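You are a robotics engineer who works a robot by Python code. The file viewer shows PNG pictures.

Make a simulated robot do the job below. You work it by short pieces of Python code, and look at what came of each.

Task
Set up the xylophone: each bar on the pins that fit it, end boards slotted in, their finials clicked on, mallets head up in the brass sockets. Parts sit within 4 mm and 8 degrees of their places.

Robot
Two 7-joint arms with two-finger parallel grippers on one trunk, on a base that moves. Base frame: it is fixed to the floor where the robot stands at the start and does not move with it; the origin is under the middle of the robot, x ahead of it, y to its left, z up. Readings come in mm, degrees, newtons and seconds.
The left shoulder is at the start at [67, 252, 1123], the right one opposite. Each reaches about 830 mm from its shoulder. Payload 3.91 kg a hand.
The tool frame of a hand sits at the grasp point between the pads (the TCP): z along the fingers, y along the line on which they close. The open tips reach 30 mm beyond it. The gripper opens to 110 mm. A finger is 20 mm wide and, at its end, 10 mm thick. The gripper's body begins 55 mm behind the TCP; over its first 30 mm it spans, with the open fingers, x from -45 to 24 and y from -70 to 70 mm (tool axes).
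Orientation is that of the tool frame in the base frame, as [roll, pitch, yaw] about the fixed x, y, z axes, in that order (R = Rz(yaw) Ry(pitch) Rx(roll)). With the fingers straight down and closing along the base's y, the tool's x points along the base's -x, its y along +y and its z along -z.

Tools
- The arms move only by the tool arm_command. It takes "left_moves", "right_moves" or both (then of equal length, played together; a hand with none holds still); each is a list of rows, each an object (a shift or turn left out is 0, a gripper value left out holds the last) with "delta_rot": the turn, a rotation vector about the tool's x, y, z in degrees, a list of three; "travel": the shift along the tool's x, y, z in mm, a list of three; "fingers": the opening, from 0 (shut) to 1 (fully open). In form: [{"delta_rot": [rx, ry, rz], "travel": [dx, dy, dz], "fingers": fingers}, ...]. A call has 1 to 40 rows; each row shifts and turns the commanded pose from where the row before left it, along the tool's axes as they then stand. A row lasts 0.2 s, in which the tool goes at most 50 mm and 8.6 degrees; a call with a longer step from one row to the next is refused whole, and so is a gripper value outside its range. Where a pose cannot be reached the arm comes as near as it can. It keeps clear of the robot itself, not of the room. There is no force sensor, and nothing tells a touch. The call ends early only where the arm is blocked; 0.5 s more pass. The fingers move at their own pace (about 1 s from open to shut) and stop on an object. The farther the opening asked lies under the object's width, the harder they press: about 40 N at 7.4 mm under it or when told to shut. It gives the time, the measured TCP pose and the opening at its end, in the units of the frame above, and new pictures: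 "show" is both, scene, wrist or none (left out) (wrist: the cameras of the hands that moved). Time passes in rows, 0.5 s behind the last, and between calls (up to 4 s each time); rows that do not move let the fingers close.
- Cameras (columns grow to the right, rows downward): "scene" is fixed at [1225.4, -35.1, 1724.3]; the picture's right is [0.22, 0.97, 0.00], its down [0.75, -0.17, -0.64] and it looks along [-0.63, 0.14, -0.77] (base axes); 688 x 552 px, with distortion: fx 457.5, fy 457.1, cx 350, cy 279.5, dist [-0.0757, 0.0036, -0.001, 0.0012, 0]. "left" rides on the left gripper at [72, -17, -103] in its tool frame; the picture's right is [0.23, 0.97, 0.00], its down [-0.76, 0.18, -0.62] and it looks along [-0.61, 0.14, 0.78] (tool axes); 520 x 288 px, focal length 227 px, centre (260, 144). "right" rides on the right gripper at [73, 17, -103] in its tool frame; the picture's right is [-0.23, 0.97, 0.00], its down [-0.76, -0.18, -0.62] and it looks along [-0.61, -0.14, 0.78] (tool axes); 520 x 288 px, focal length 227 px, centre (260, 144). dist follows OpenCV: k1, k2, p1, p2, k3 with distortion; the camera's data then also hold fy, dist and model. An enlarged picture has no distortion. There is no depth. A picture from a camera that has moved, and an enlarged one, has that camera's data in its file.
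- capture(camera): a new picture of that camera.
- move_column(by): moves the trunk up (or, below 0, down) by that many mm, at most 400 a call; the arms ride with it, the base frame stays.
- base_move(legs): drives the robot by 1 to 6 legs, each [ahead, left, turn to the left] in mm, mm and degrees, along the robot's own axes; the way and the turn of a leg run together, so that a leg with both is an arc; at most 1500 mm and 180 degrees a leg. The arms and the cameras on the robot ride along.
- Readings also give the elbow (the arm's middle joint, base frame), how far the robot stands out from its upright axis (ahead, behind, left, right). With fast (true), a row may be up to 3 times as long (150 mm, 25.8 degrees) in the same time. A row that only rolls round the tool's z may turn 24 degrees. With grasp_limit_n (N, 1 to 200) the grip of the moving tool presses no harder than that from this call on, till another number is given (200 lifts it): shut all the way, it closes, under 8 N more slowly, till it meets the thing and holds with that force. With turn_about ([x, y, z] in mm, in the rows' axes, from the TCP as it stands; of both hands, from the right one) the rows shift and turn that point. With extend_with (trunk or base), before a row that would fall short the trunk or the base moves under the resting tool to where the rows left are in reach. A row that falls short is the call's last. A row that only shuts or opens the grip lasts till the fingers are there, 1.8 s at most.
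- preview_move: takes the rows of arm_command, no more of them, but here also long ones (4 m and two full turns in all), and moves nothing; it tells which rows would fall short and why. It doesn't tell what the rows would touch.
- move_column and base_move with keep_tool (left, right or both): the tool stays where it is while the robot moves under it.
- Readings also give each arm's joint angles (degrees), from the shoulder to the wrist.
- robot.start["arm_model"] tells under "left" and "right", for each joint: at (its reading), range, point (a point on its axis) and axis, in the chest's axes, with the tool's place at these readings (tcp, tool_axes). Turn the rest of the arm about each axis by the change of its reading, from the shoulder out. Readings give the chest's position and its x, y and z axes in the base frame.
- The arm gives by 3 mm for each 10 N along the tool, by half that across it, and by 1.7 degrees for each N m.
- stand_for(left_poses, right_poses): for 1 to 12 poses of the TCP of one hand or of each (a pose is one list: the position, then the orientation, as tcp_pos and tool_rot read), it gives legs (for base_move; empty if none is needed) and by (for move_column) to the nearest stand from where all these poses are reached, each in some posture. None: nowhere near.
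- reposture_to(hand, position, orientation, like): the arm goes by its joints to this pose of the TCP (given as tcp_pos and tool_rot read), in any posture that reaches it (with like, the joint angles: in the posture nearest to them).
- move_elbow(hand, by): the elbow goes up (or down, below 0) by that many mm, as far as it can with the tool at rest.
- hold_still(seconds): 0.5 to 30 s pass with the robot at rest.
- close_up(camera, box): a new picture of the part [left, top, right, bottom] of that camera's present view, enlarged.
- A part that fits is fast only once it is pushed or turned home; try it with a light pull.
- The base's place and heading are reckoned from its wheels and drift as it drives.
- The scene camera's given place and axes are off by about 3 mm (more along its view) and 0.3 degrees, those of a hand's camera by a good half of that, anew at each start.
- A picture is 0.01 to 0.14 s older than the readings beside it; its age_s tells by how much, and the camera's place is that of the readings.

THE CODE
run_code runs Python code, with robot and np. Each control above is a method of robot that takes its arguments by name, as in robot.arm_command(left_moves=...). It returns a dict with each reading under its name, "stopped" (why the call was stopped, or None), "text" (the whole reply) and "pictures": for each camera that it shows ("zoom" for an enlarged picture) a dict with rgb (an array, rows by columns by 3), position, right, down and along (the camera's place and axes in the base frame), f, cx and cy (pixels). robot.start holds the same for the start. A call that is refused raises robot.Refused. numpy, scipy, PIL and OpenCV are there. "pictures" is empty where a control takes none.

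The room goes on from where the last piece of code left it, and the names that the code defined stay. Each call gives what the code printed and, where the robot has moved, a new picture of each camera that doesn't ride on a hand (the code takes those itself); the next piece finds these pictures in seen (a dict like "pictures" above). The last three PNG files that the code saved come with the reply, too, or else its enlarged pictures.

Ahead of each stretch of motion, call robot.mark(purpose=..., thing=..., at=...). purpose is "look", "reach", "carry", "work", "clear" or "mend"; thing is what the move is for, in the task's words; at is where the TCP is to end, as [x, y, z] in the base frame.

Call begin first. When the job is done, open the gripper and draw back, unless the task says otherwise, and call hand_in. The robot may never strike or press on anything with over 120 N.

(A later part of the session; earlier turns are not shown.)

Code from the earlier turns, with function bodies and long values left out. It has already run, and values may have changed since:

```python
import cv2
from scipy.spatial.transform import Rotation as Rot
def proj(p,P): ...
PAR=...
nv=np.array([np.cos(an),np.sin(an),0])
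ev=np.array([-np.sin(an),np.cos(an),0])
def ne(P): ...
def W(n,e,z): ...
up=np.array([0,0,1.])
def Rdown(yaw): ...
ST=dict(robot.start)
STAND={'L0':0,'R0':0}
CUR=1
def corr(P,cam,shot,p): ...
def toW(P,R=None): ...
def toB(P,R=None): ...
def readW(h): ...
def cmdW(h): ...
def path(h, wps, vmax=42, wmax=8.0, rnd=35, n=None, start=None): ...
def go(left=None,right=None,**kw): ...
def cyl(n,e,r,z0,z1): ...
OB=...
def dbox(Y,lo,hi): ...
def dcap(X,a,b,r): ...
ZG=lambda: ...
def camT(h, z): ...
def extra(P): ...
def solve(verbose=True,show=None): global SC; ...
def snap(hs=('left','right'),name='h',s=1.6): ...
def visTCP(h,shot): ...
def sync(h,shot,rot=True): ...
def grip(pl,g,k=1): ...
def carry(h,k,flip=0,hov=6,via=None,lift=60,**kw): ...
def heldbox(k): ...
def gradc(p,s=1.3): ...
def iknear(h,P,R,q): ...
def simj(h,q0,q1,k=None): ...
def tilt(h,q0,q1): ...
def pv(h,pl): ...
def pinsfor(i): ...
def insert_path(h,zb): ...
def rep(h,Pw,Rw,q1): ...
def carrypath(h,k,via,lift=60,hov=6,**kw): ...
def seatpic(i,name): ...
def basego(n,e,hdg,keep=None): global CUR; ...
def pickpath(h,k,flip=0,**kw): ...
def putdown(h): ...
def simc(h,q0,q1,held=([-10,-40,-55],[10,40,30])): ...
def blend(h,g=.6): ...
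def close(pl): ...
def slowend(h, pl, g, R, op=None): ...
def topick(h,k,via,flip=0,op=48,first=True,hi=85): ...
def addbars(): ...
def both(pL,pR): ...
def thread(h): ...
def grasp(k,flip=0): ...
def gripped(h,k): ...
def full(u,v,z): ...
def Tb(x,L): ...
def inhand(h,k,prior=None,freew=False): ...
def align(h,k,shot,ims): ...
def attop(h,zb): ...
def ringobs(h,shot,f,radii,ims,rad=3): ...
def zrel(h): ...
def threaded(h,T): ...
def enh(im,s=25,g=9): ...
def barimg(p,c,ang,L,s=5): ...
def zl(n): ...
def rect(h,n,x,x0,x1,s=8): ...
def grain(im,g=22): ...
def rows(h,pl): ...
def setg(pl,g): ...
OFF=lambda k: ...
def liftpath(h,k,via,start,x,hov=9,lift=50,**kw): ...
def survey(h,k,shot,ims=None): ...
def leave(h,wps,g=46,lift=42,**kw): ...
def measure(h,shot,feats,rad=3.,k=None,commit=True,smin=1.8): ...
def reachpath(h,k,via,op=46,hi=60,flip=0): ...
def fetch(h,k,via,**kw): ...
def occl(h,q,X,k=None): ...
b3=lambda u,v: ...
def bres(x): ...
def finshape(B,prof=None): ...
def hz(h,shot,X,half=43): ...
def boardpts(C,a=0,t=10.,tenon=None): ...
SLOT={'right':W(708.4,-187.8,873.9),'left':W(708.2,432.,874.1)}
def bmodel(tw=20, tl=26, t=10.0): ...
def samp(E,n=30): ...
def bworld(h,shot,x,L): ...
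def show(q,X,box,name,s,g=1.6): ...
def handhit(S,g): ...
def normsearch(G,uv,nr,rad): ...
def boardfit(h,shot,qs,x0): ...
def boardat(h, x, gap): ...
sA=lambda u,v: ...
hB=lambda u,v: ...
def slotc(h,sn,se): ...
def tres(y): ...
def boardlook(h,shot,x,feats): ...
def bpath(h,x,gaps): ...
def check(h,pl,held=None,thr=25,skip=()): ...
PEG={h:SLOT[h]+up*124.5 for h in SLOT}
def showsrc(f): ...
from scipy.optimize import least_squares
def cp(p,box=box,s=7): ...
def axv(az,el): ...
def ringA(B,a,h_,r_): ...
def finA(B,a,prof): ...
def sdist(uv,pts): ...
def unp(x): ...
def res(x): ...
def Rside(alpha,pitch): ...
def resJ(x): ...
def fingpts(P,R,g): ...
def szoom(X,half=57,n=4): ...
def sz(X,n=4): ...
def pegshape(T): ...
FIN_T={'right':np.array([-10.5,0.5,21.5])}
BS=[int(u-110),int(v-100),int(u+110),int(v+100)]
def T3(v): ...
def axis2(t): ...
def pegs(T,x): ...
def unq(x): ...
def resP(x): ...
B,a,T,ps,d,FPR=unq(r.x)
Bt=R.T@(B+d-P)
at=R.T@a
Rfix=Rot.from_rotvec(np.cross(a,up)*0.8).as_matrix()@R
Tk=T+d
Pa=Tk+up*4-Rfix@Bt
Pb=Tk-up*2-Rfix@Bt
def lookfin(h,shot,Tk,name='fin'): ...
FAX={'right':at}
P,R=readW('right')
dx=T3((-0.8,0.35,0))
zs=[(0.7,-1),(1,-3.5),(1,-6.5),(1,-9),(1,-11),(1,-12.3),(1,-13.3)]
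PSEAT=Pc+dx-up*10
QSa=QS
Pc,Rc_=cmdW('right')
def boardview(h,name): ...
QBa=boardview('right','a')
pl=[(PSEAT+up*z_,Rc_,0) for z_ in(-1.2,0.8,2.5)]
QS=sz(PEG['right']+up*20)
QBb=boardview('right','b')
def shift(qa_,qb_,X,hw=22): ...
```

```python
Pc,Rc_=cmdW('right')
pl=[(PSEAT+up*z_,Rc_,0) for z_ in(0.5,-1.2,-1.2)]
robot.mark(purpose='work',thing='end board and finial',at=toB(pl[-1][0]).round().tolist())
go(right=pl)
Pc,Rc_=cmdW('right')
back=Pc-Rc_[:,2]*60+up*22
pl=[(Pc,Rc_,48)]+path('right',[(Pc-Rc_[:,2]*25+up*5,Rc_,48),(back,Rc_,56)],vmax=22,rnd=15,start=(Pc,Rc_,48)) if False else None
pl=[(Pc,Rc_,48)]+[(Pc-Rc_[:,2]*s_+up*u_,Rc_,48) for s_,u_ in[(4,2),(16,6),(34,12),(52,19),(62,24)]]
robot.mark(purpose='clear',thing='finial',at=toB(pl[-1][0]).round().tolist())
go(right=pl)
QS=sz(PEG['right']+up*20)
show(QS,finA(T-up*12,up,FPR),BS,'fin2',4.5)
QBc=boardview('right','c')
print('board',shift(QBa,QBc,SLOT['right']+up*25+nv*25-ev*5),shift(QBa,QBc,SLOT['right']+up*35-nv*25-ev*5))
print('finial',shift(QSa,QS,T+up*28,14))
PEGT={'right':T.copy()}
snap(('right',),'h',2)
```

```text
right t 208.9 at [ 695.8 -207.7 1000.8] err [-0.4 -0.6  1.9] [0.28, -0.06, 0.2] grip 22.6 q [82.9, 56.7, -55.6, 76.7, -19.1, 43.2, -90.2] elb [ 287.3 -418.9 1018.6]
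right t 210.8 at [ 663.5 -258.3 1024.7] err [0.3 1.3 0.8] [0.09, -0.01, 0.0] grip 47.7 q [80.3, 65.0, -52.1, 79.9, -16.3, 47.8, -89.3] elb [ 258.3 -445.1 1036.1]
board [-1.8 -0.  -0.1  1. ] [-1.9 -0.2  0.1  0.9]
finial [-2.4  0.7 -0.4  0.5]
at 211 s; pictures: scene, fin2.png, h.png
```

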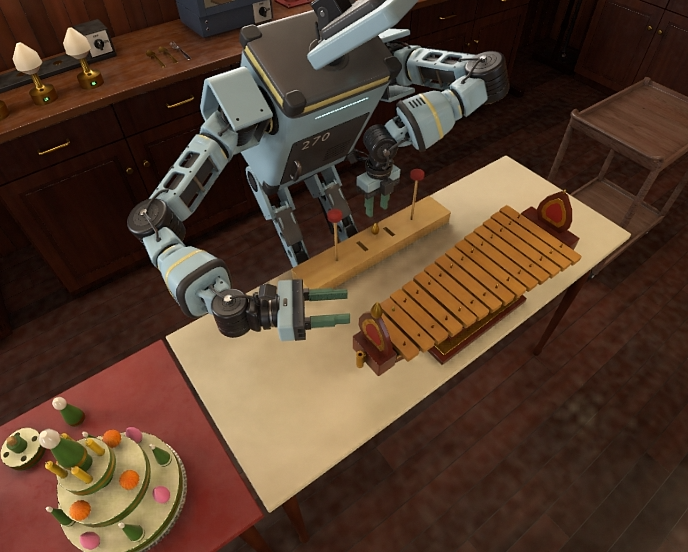

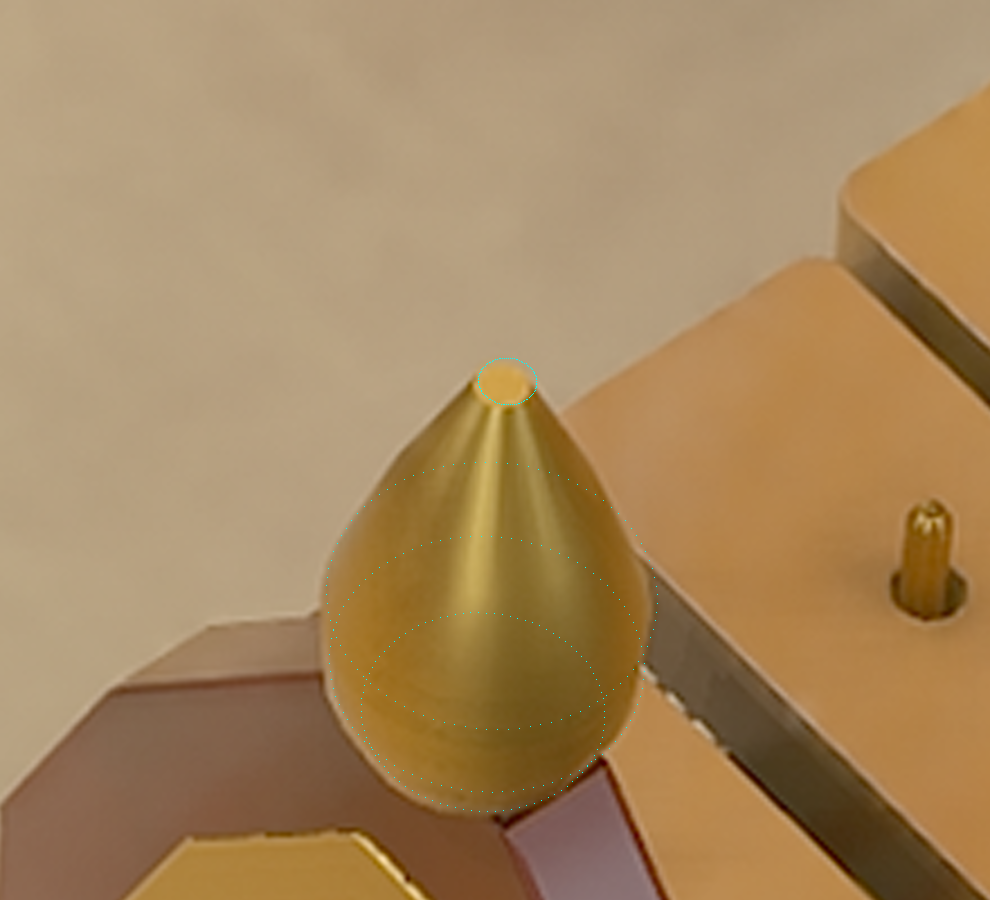

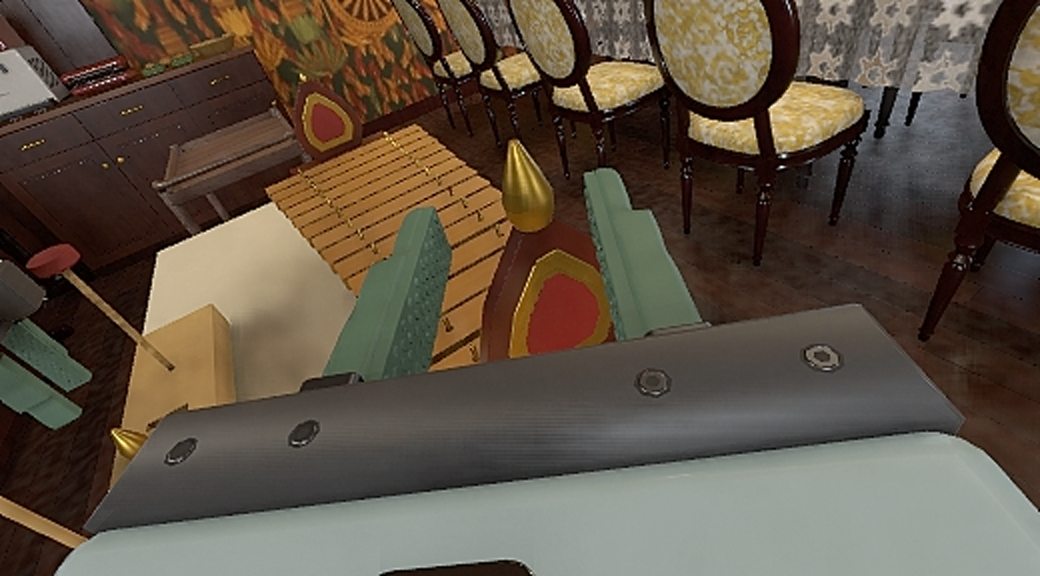

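```python
snap(('left',),'h',2); STAND['L17']=CUR
F2=PAR[('pt','fin2')].copy(); print(ne(F2), ne(readW('left')[0]), ne(cmdW('left')[0]), ST['left_elbow'], ST['left_joint angles'])
QH=corr(PAR,'left','L17',hz('left','L17',F2-up*20,half=50))
u,v=proj(QH,F2-up*20); B3=[int(u-130),max(0,int(v-130)),int(u+130),int(v+130)]; print(B3)
show(QH,finA(F2-up*40,up,FPR),B3,'fin',3.6)
g2=F2.copy(); g2[2]=811.5
pl=path('left',[(g2,205,42)],vmax=25)
check('left',pl,skip=('fin2','holder'))
```

```text
[367.6  99.5 819.2] [367.9  98.7 894.7] [367.7  99.1 895.2] [230.7, 531.1, 1196.3] [133.6, 9.6, -109.4, 122.8, 94.2, -67.9, 109.9]
[131, 16, 391, 276]
left 7 rows; margin 21 q [ 106.4   13.  -101.7  119.1   72.8  -83.4  108. ] elbow [ 434.4  397.4 1045.7] close: {('malL', 'fore'): (-18, 6)}
at 211 s; pictures: h.png, fin.png
```

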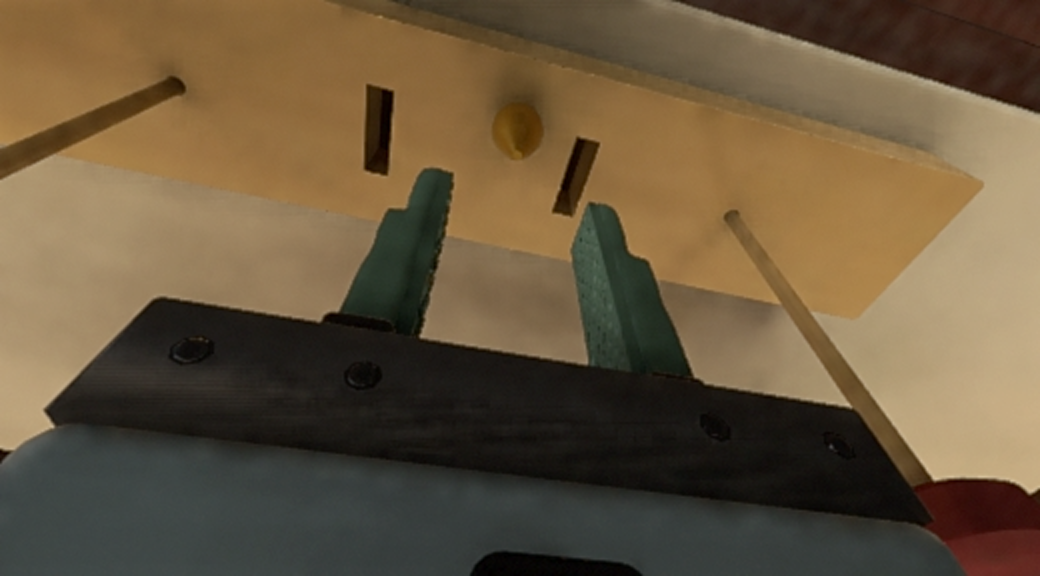

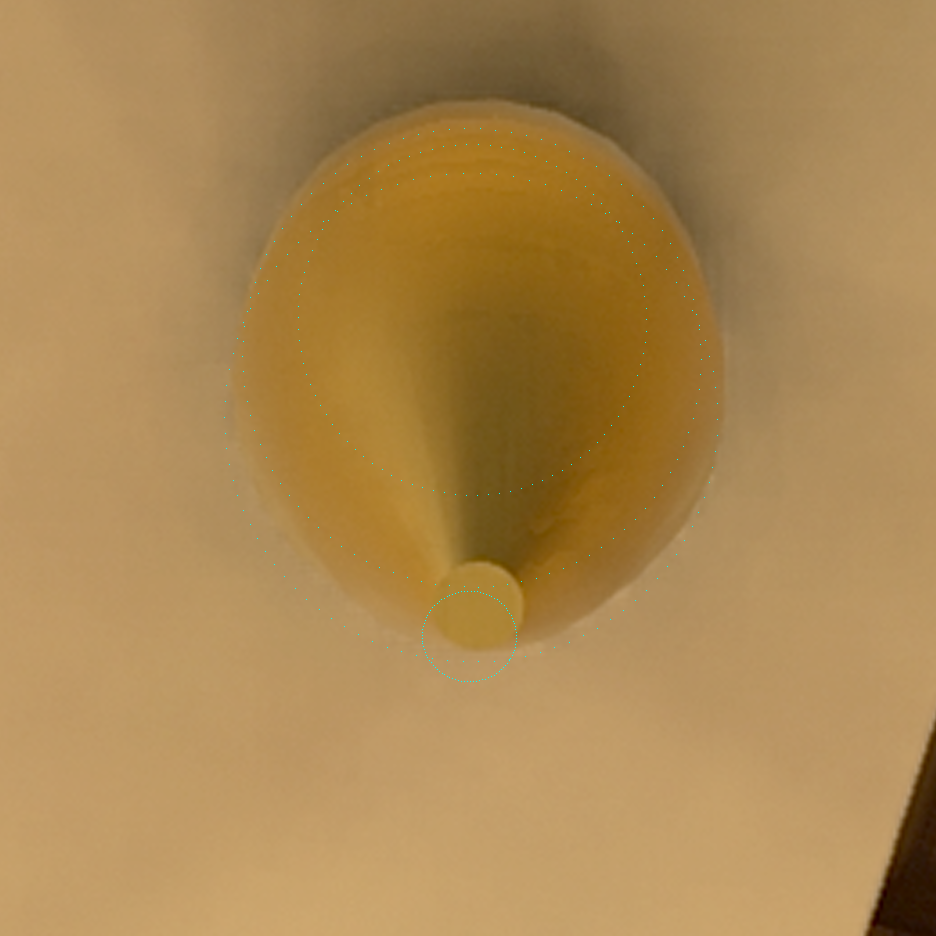

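```python
g2=F2+T3((-0.8,0.2,0)); g2[2]=811.5
mid=g2.copy(); mid[2]=845
pl=path('left',[(mid,205,42)],vmax=25)
robot.mark(purpose='reach',thing='finial',at=toB(g2).round().tolist())
go(left=pl)
def foreclear(h,key):
    P,R=readW(h); w=P-R[:,2]*190; el=toW(np.array(ST[h+'_elbow'],float))
    X=OB[key]; t=np.clip((X-w)@(el-w)/((el-w)@(el-w)),0,1)
    return (np.linalg.norm(X-(w+t[:,None]*(el-w)),axis=1)).min()-66
print(foreclear('left','malL'))
```

```text
left t 212.3 at [366.3 100.8 844.8] err [-0.4  1.  -0.2] [0.13, -0.05, -0.1] grip 42.1 q [129.0, 7.5, -114.9, 121.1, 87.1, -64.5, 111.6] elb [ 442.1  367.7 1169.4]
55.22995268659582
at 212 s; pictures: scene
```

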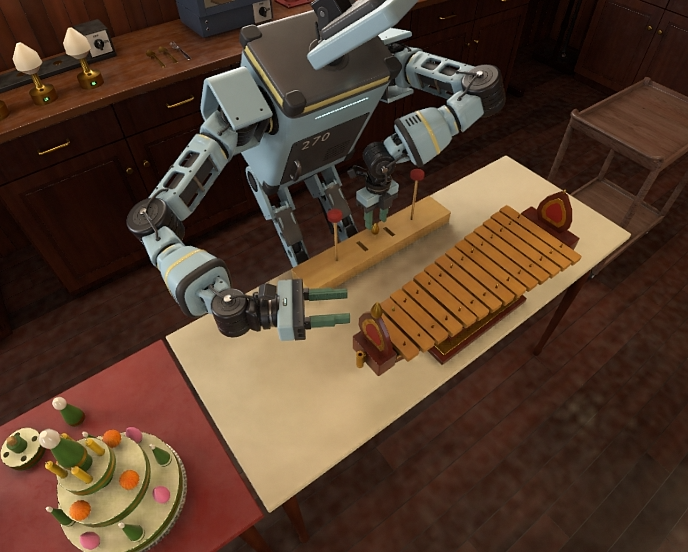

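```python
blend('left',0.3)
pl=path('left',[(g2,205,42)],vmax=14)
go(left=pl)
print(foreclear('left','malL'))
snap(('left',),'h',2); STAND['L18']=CUR
P,R=readW('left')
QH=corr(PAR,'left','L18',hz('left','L18',F2-up*20,half=90))
show(QH,np.r_[finA(F2-up*40,up,FPR),fingpts(P,R,42)],[0,0,520,288],'fin',2.4)
```

```text
left t 214.0 at [368.2  99.  810.9] err [ 1.4 -0.7 -0.6] [0.22, -0.01, -0.1] grip 42.1 q [125.1, 6.3, -118.0, 119.2, 82.3, -63.1, 112.7] elb [ 446.1  362.7 1146.2]
28.124538301135317
at 214 s; pictures: scene, h.png, fin.png
```

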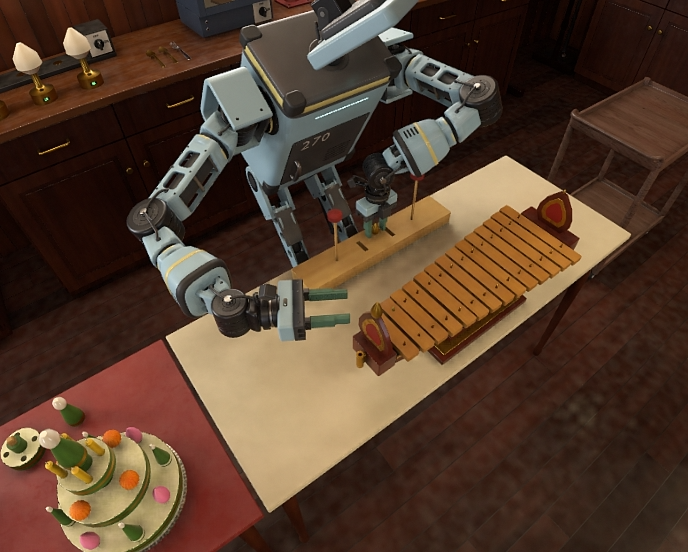

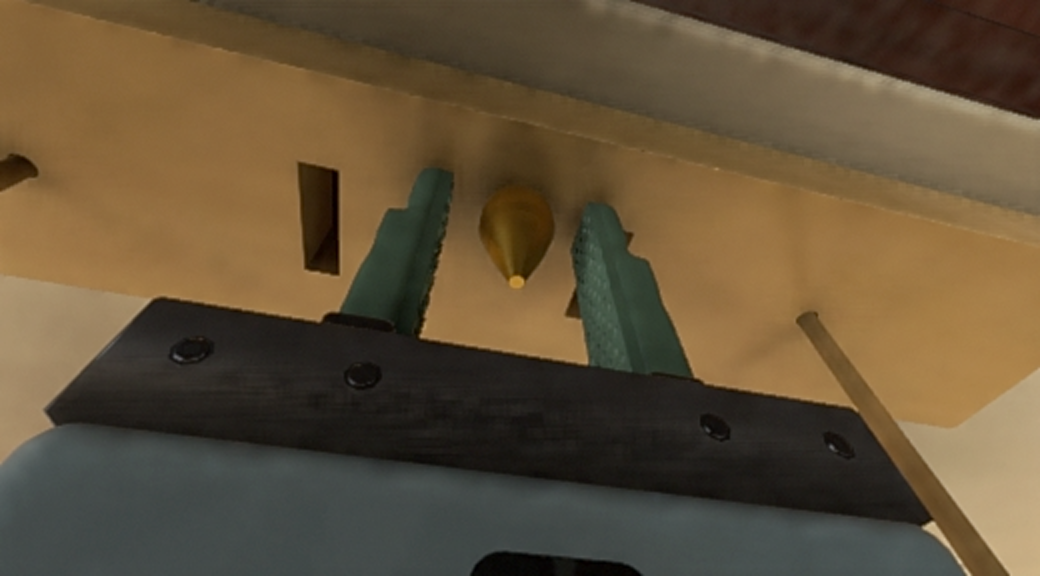

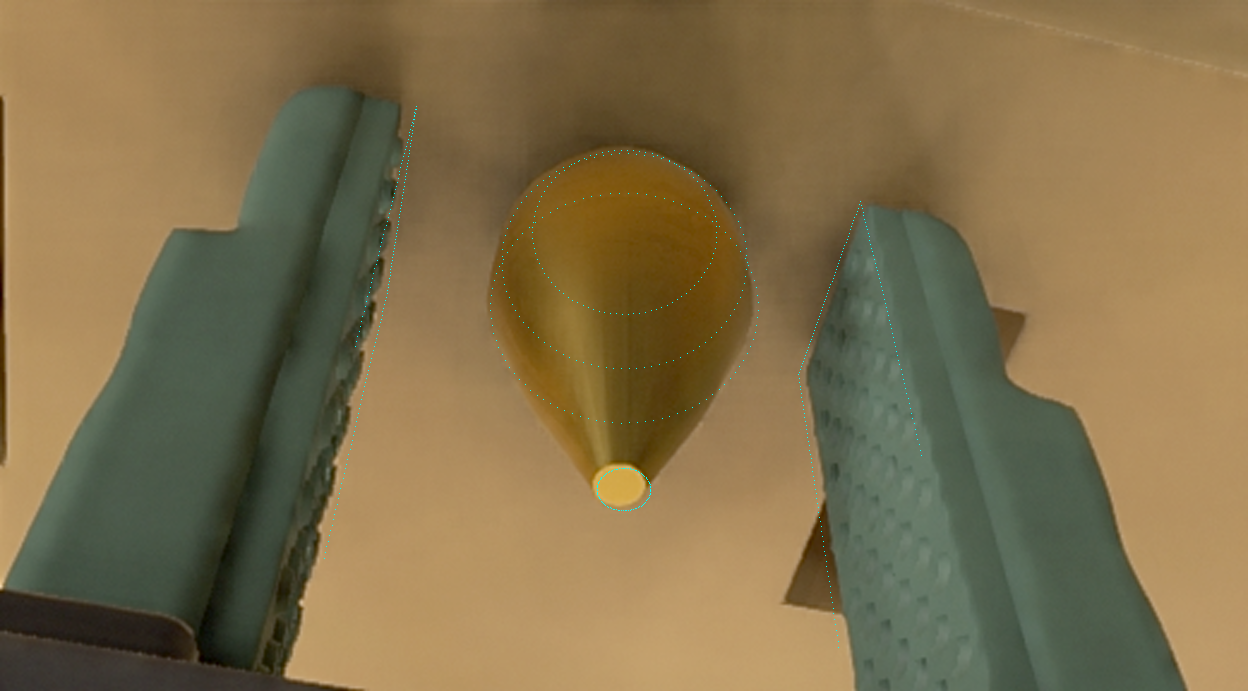

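```python
Pc,Rc_=cmdW('left')
pl=[(Pc,Rc_,0),(Pc,Rc_,0)]+[(Pc+up*d_,Rc_,0) for d_ in (1.5,5,11,19,28,35,38)]
robot.mark(purpose='carry',thing='finial',at=toB(pl[-1][0]).round().tolist())
go(left=pl,grasp_limit_n=24)
print(foreclear('left','malL'))
snap(('left',),'h',2); STAND['L19']=CUR
P,R=readW('left')
FIN_T['left']=np.array([0.7,0.3,31.8]); FAX['left']=np.array([0,0,-1.])
QH=corr(PAR,'left','L19',hz('left','L19',P+R[:,2]*12,half=70))
show(QH,np.r_[finA(P+R@FIN_T['left'],up,FPR),fingpts(P,R,23)],[0,0,520,288],'fin',2.4)
Rl=Rdown(205); Ph=PEG['left']+up*24-Rl@FIN_T['left']
pl=path('left',[(W(420,102,905),205,0),(W(525,130,985),205,0),(W(560,400,1050),205,0),(Ph,Rl,0)],vmax=34,rnd=70)
check('left',pl,skip=('fin2',)); print(pv('left',pl))
for p_,R_,g_ in pl: print(ne(p_).round(0))
```

```text
left t 217.0 at [367.3  98.6 849.1] err [ 0.5 -1.1 -0.4] [0.22, -0.01, -0.1] grip 22.8 q [128.4, 7.6, -114.6, 121.0, 87.1, -65.0, 111.4] elb [ 442.2  368.2 1169.1]
59.01618194900492
left 24 rows; margin 22 q [ 137.3   27.1 -112.6   44.2  111.5  -93.2   14. ] elbow [ 405.3  478.4 1216. ] close: {('ebL', 'fing'): (25, 21)}
every row is in reach
[369. 100. 852.]
[377. 100. 861.]
[391. 101. 874.]
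[410. 103. 892.]
[434. 107. 914.]
[459. 113. 934.]
[483. 120. 953.]
[503. 132. 970.]
[519. 151. 984.]
[529. 175. 995.]
[ 535.  205. 1003.]
[ 539.  236. 1011.]
[ 543.  268. 1018.]
[ 547.  299. 1026.]
[ 551.  331. 1033.]
[ 558.  360. 1040.]
[ 571.  383. 1046.]
[ 591.  400. 1049.]
[ 618.  412. 1052.]
[ 649.  419. 1053.]
[ 675.  425. 1053.]
[ 694.  428. 1054.]
[ 705.  431. 1054.]
[ 709.  432. 1054.]
at 217 s; pictures: scene, h.png, fin.png
```

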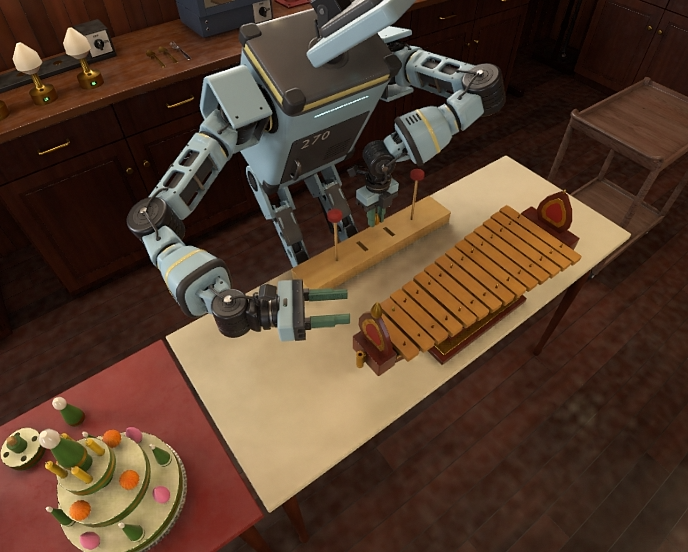

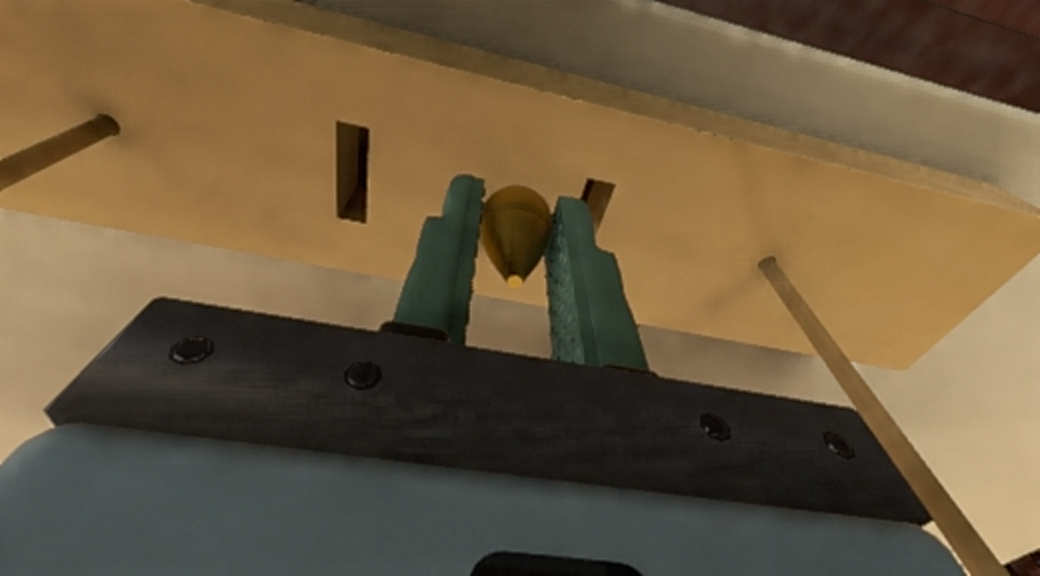

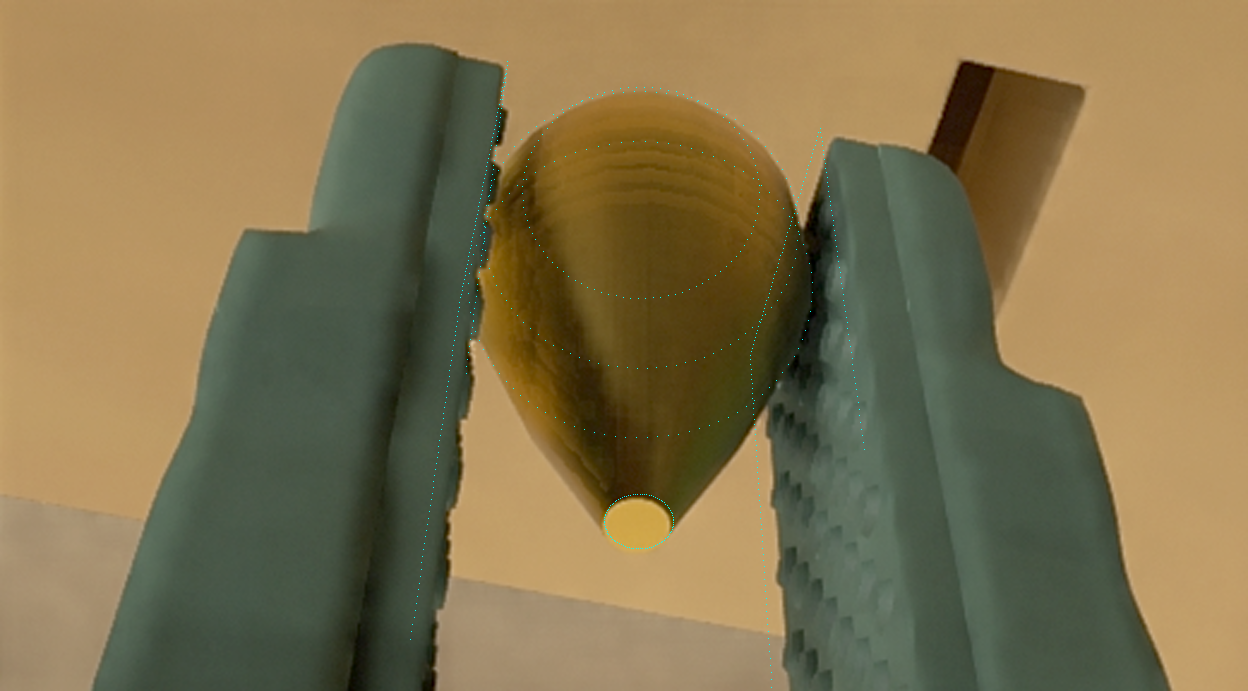

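```python
Ph=PEG['left']+up*22-Rl@FIN_T['left']
pl=path('left',[(W(420,102,905),205,0),(W(525,130,985),205,0),(W(570,395,1050),205,0),(Ph,Rl,0)],vmax=34,rnd=70)
robot.mark(purpose='carry',thing='finial',at=toB(Ph).round().tolist())
go(left=pl)
snap(('left',),'h',2); STAND['L20']=CUR
P,R=readW('left')
QH=corr(PAR,'left','L20',hz('left','L20',P+R[:,2]*30,half=75))
show(QH,np.r_[finA(P+R@FIN_T['left'],-R[:,2],FPR),pegs(PEG['left'],ps)],[120,0,400,288],'fin',3.6)
QS=sz(PEG['left']+up*20); u,v=proj(QS,PEG['left']+up*20); BS=[int(u-70),int(v-80),int(u+70),int(v+80)]
show(QS,np.r_[finA(P+R@FIN_T['left'],-R[:,2],FPR),pegs(PEG['left'],ps)][::2],BS,'fin2',6); print(BS)
```

```text
left t 221.8 at [ 710.6  431.  1052. ] err [ 1.7 -0.7 -0.4] [-0.17, 0.14, -0.2] grip 22.8 q [135.6, 27.5, -105.9, 43.4, 106.1, -96.0, 14.2] elb [ 407.4  479.7 1203.2]
[274, 197, 414, 357]
at 222 s; pictures: scene, h.png, fin.png, fin2.png
```

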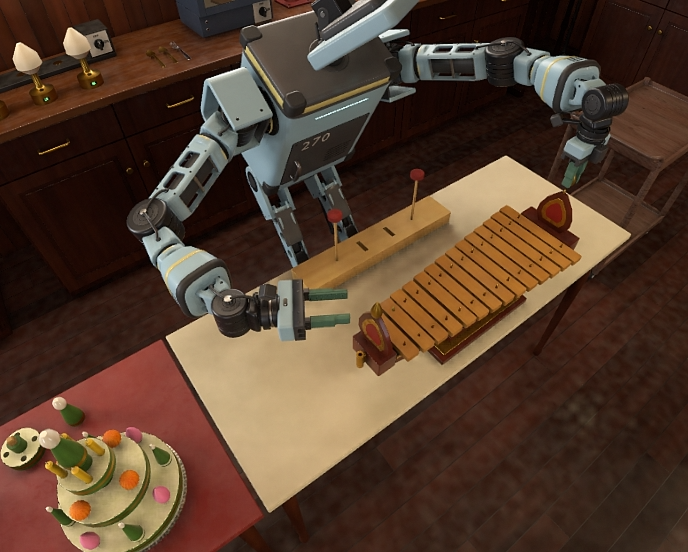

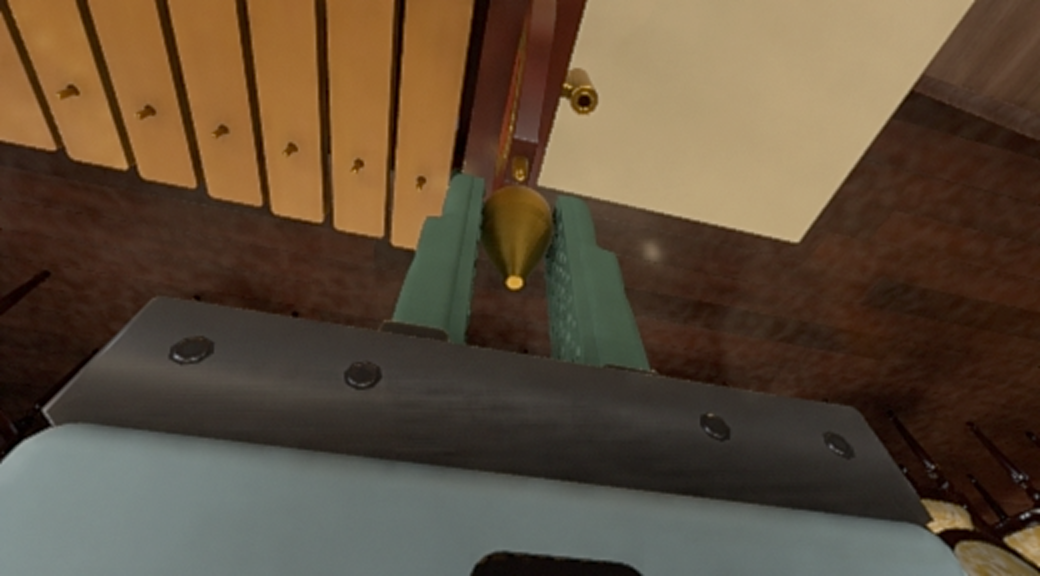

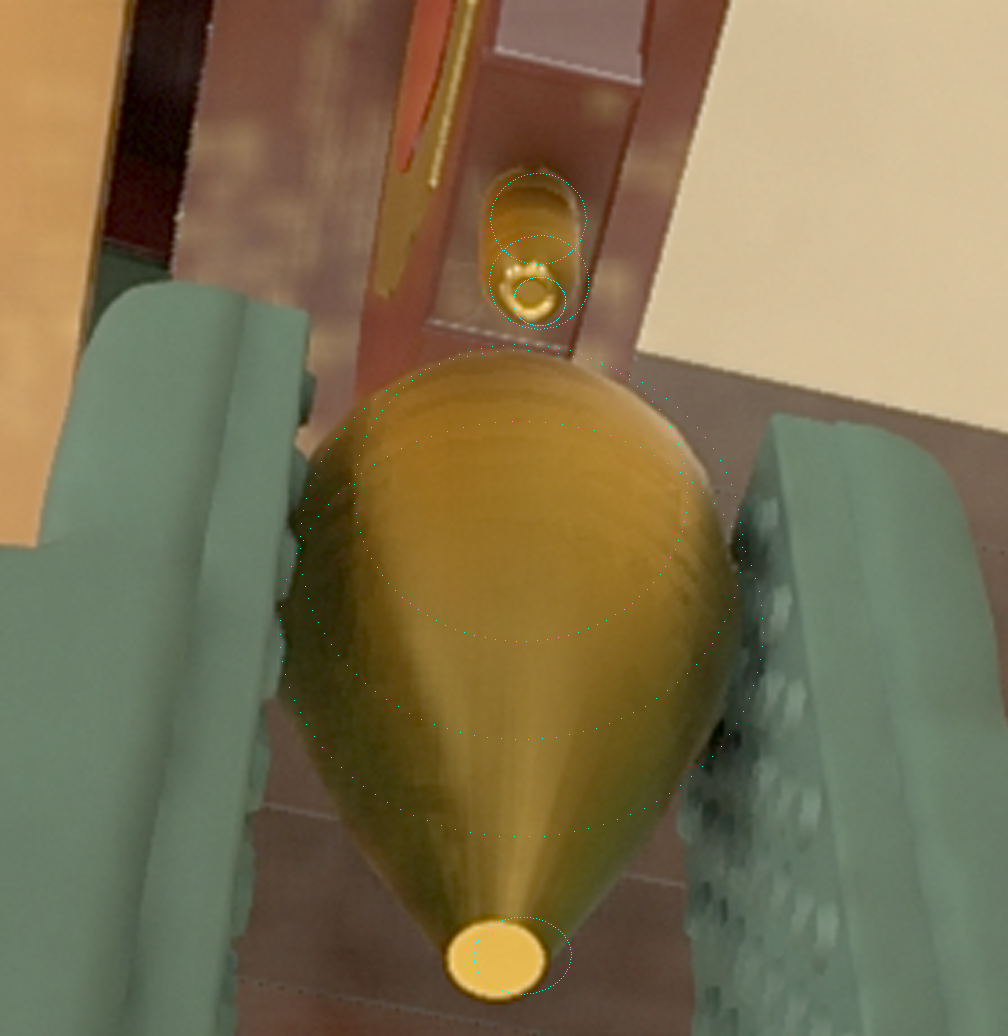

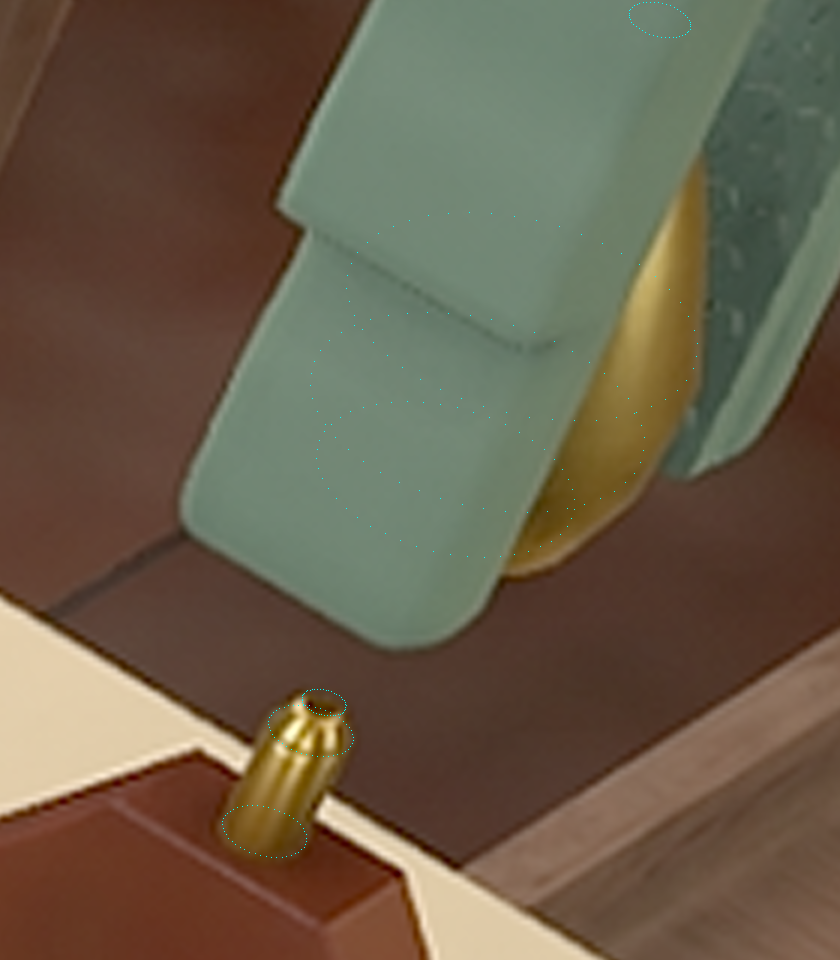

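```python
fH=cp([(510,351),(440,362),(380,392),(580,364),(650,405),(700,468),(735,555),(741,610),(722,700),(660,800),(600,880),(552,950),(444,955),(390,880),(330,790),(285,710)],[120,0],3.6)
tH=cp([(497,960)],[120,0],3.6)
pH=cp([(528,167),(490,185),(481,225),(481,280),(500,318),(530,327),(565,312),(579,275),(578,210),(565,180)],[120,0],3.6)
ptH=cp([(531,292)],[120,0],3.6)
fS=cp([(703,160),(706,250),(705,350),(700,390),(670,445),(640,497),(600,535),(560,565),(520,577)],BS,6)
pS=cp([(440,256),(480,272),(495,310),(492,350),(460,410),(425,490),(395,522),(355,525),(315,500),(300,465),(330,395),(365,310),(400,272)],BPl,9)
ptS=cp([(452,282)],BPl,9)
def resL(x):
    B,a,T,d=W(*x[:3]),axis2(x[3:5]),W(*x[5:8]),T3(x[8:11]); X=finA(B,a,FPR); Pg=pegs(T,ps); tip=B+a*FPR[3][0]
    return np.r_[sdist(proj(QH,X+d),fH),(proj(QH,tip+d)-tH[0])*2,sdist(proj(QS,X),fS),
      sdist(proj(QH,Pg+d),pH),(proj(QH,T+d)-ptH[0])*2,sdist(proj(QPl,Pg),pS),(proj(QPl,T)-ptS[0])*2,x[8:11]*.5,(x[7]-999)*.5,x[3:5]*.2]
x0=np.r_[ne(P+R@FIN_T['left']),0,0,ne(PEG['left']),0,0,0]
r=least_squares(resL,x0); print(r.x.round(2),np.sqrt(np.mean(r.fun**2)))
J=r.jac; C=np.linalg.pinv(J.T@J); print((np.sqrt(np.diag(C))*.5).round(2))
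x=r.x; B,a,T,d=W(*x[:3]),axis2(x[3:5]),W(*x[5:8]),T3(x[8:11])
print('finial base - peg top',ne(B)-ne(T),'tilt',x[3:5],'in tool',R.T@(B+d-P))
show(QH,np.r_[finA(B+d,a,FPR),pegs(T+d,ps)],[120,0,400,288],'fin',3.6)
show(QS,np.r_[finA(B,a,FPR),pegs(T,ps)],BS,'fin2',6)
SL=PAR[('pt','sockL')]
QK=corr(PAR,'left','L20',hz('left','L20',SL,half=43)); u,v=proj(QK,SL+d); BK=[int(u-80),int(v-110),int(u+70),int(v+60)]
show(QK,np.r_[ringA(SL+d,up,0,4.5),ringA(SL+d,up,0,8.5),ringA(SL+d,up,-45,8.5)],BK,'sock',6); print(BK); dL20=d.copy()
```

```text
[ 710.9  430.7 1019.4    0.9   -0.2  708.2  431.5  998.6    0.    -0.1   -0.9] 0.6641265133589944
[0.3 0.7 0.5 0.2 0.1 0.3 0.7 0.5 0.3 0.7 0.5]
finial base - peg top [ 2.7 -0.8 20.7] tilt [ 0.9 -0.2] in tool [-0.4 -0.4 33.5]
[179, 36, 329, 206]
at 222 s; pictures: fin.png, fin2.png, sock.png
```

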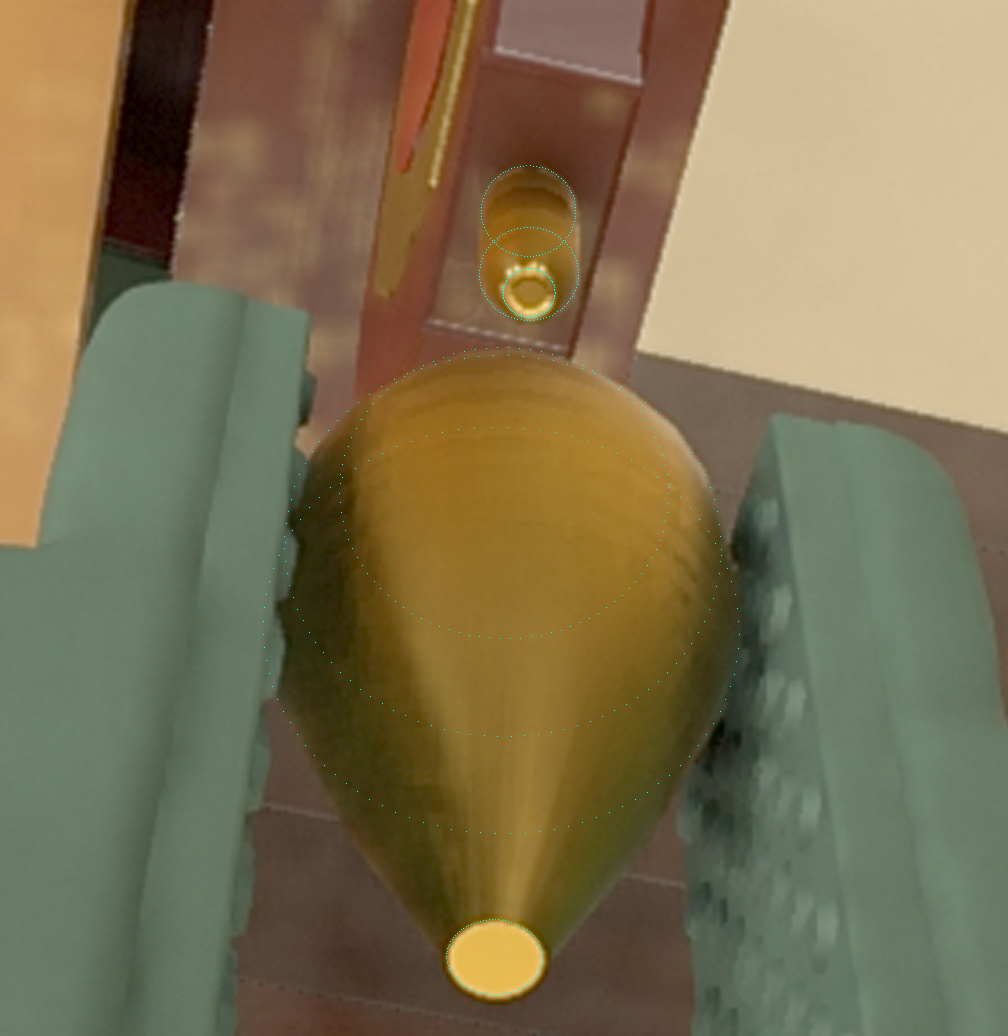

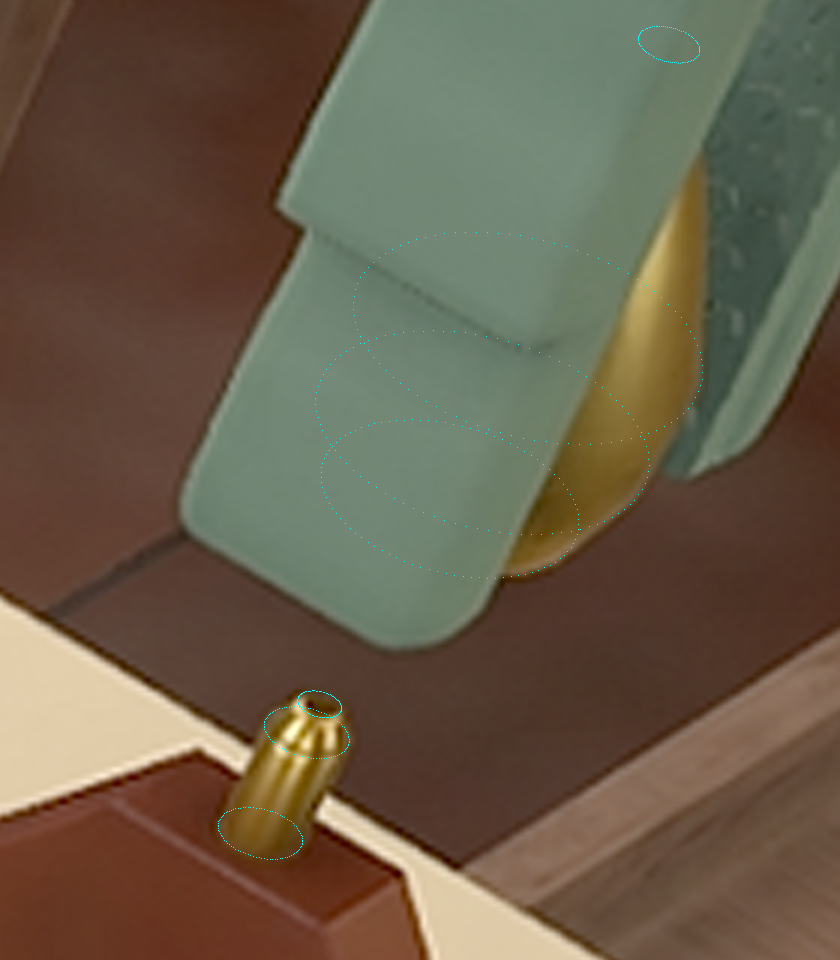

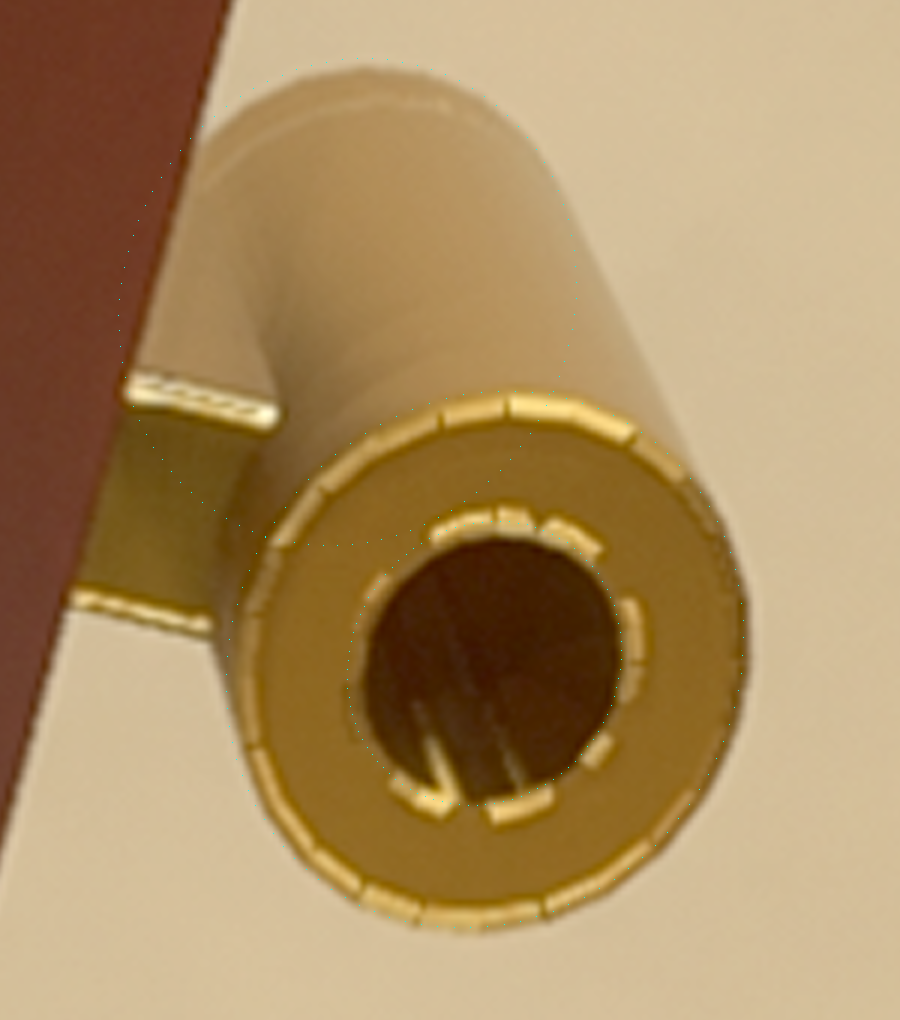

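```python
Pc,Rc_=cmdW('left')
dx=T3((-2.7,0.8,0))
pl=[(Pc+dx*k+up*z_,Rc_,0) for k,z_ in[(0.3,-2.5),(0.7,-8),(1,-14),(1,-18.5),(1,-21.7)]]
robot.mark(purpose='carry',thing='finial',at=toB(pl[-1][0]).round().tolist())
go(left=pl)
PEGT['left']=T.copy(); Bprev=B.copy(); aprev=a.copy()
QHp=QH; QSp=QS
snap(('left',),'h',1); STAND['L21']=CUR
P,R=readW('left')
QH=corr(PAR,'left','L21',hz('left','L21',P+R[:,2]*33,half=75))
Bx=B+dx-up*21.7
top=np.concatenate([np.linspace(T-up*12+T3(p1),T-up*12+T3(p2),40) for p1,p2 in[((-9,-5,0),(-9,5,0)),((-9,5,0),(9,5,0)),((9,5,0),(9,-5,0)),((9,-5,0),(-9,-5,0))]])
show(QH,np.r_[finA(Bx+d,a,FPR),pegs(T+d,ps),top+d],[120,0,400,288],'fin',3.6)
QS=sz(PEG['left']+up*20)
show(QS,np.r_[finA(Bx,a,FPR),pegs(T,ps),top],[BS[0],BS[1]+30,BS[2],BS[3]+10],'fin2',6)
```

```text
left t 223.2 at [ 708.6  430.8 1030. ] err [ 2.4 -1.7 -0.7] [-0.04, 0.09, -0.1] grip 22.8 q [134.1, 29.3, -105.6, 47.2, 105.2, -93.8, 16.1] elb [ 406.6  489.9 1194.2]
at 223 s; pictures: scene, h.png, fin.png, fin2.png
```

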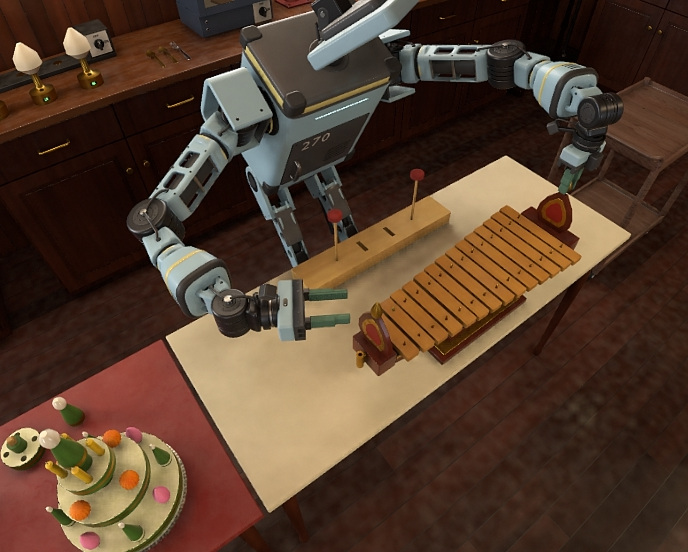

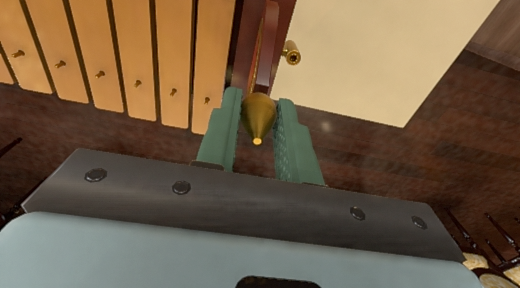

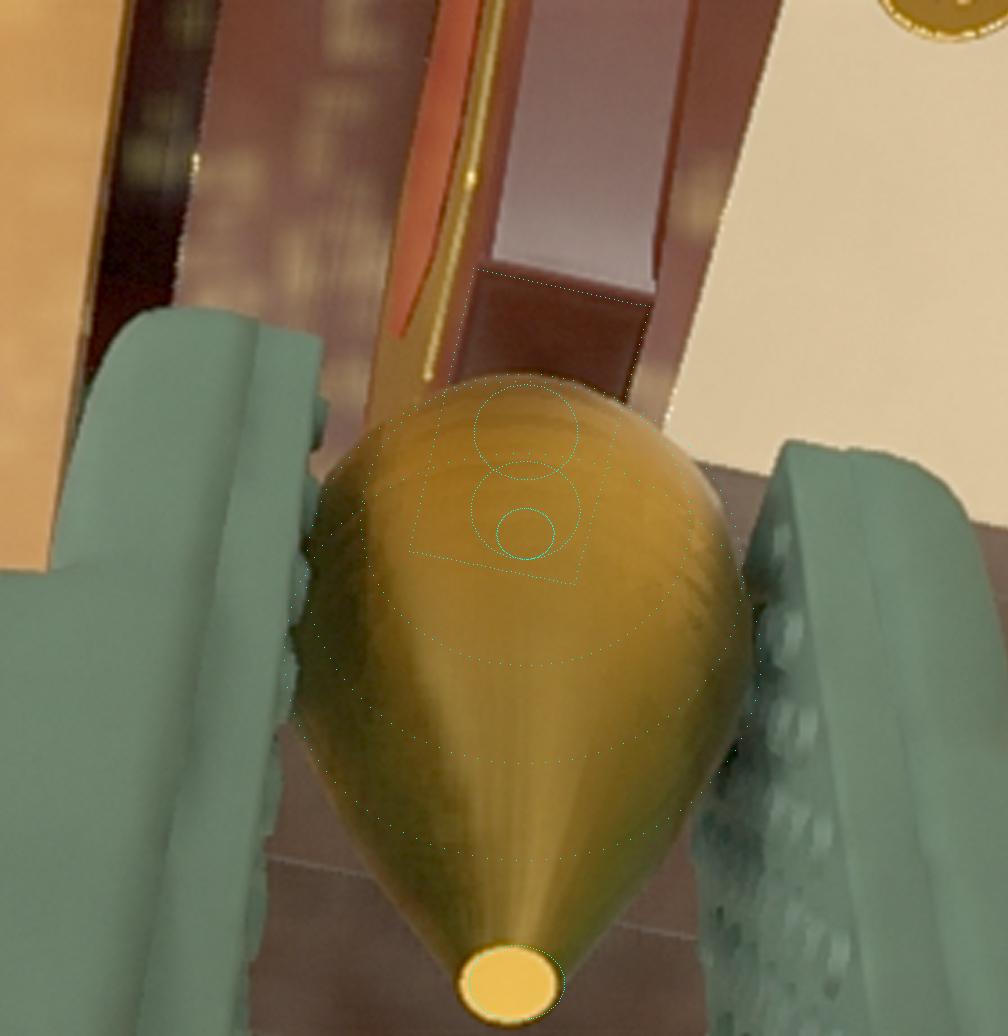

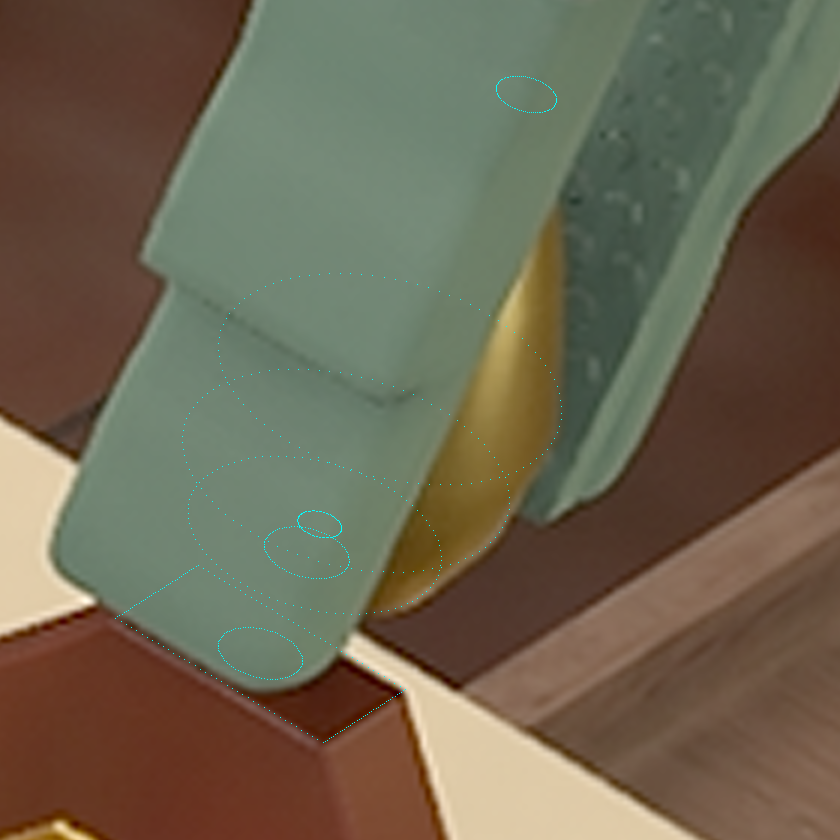

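```python
Pc,Rc_=cmdW('left')
dx=T3((-0.3,0.3,0))
pl=[(Pc+dx+up*z_,Rc_,0) for z_ in(-1.5,-4.5,-8,-11,-13.5,-15.5,-17)]
robot.mark(purpose='work',thing='finial',at=toB(pl[-1][0]).round().tolist())
go(left=pl)
PSEAT=Pc+dx-up*11
snap(('left',),'h',1); STAND['L22']=CUR
P,R=readW('left')
QH=corr(PAR,'left','L22',hz('left','L22',P+R[:,2]*33,half=75)); QHa=QH
show(QH,np.r_[finA(T-up*12+d,up,FPR),top+d],[120,0,400,288],'fin',3.6)
QS=sz(PEG['left']+up*20); QSa=QS
show(QS,np.r_[finA(T-up*12,up,FPR),top],[BS[0],BS[1]+30,BS[2],BS[3]+10],'fin2',6)
QBa=boardview('left','a')
```

```text
left t 224.8 at [ 708.   432.4 1018.4] err [ 2.1 -0.4  4.7] [0.04, -0.09, -0.1] grip 22.8 q [132.9, 29.9, -105.3, 48.3, 104.6, -92.5, 16.6] elb [ 403.1  493.4 1185.8]
at 225 s; pictures: scene, h.png, fin.png, fin2.png
```

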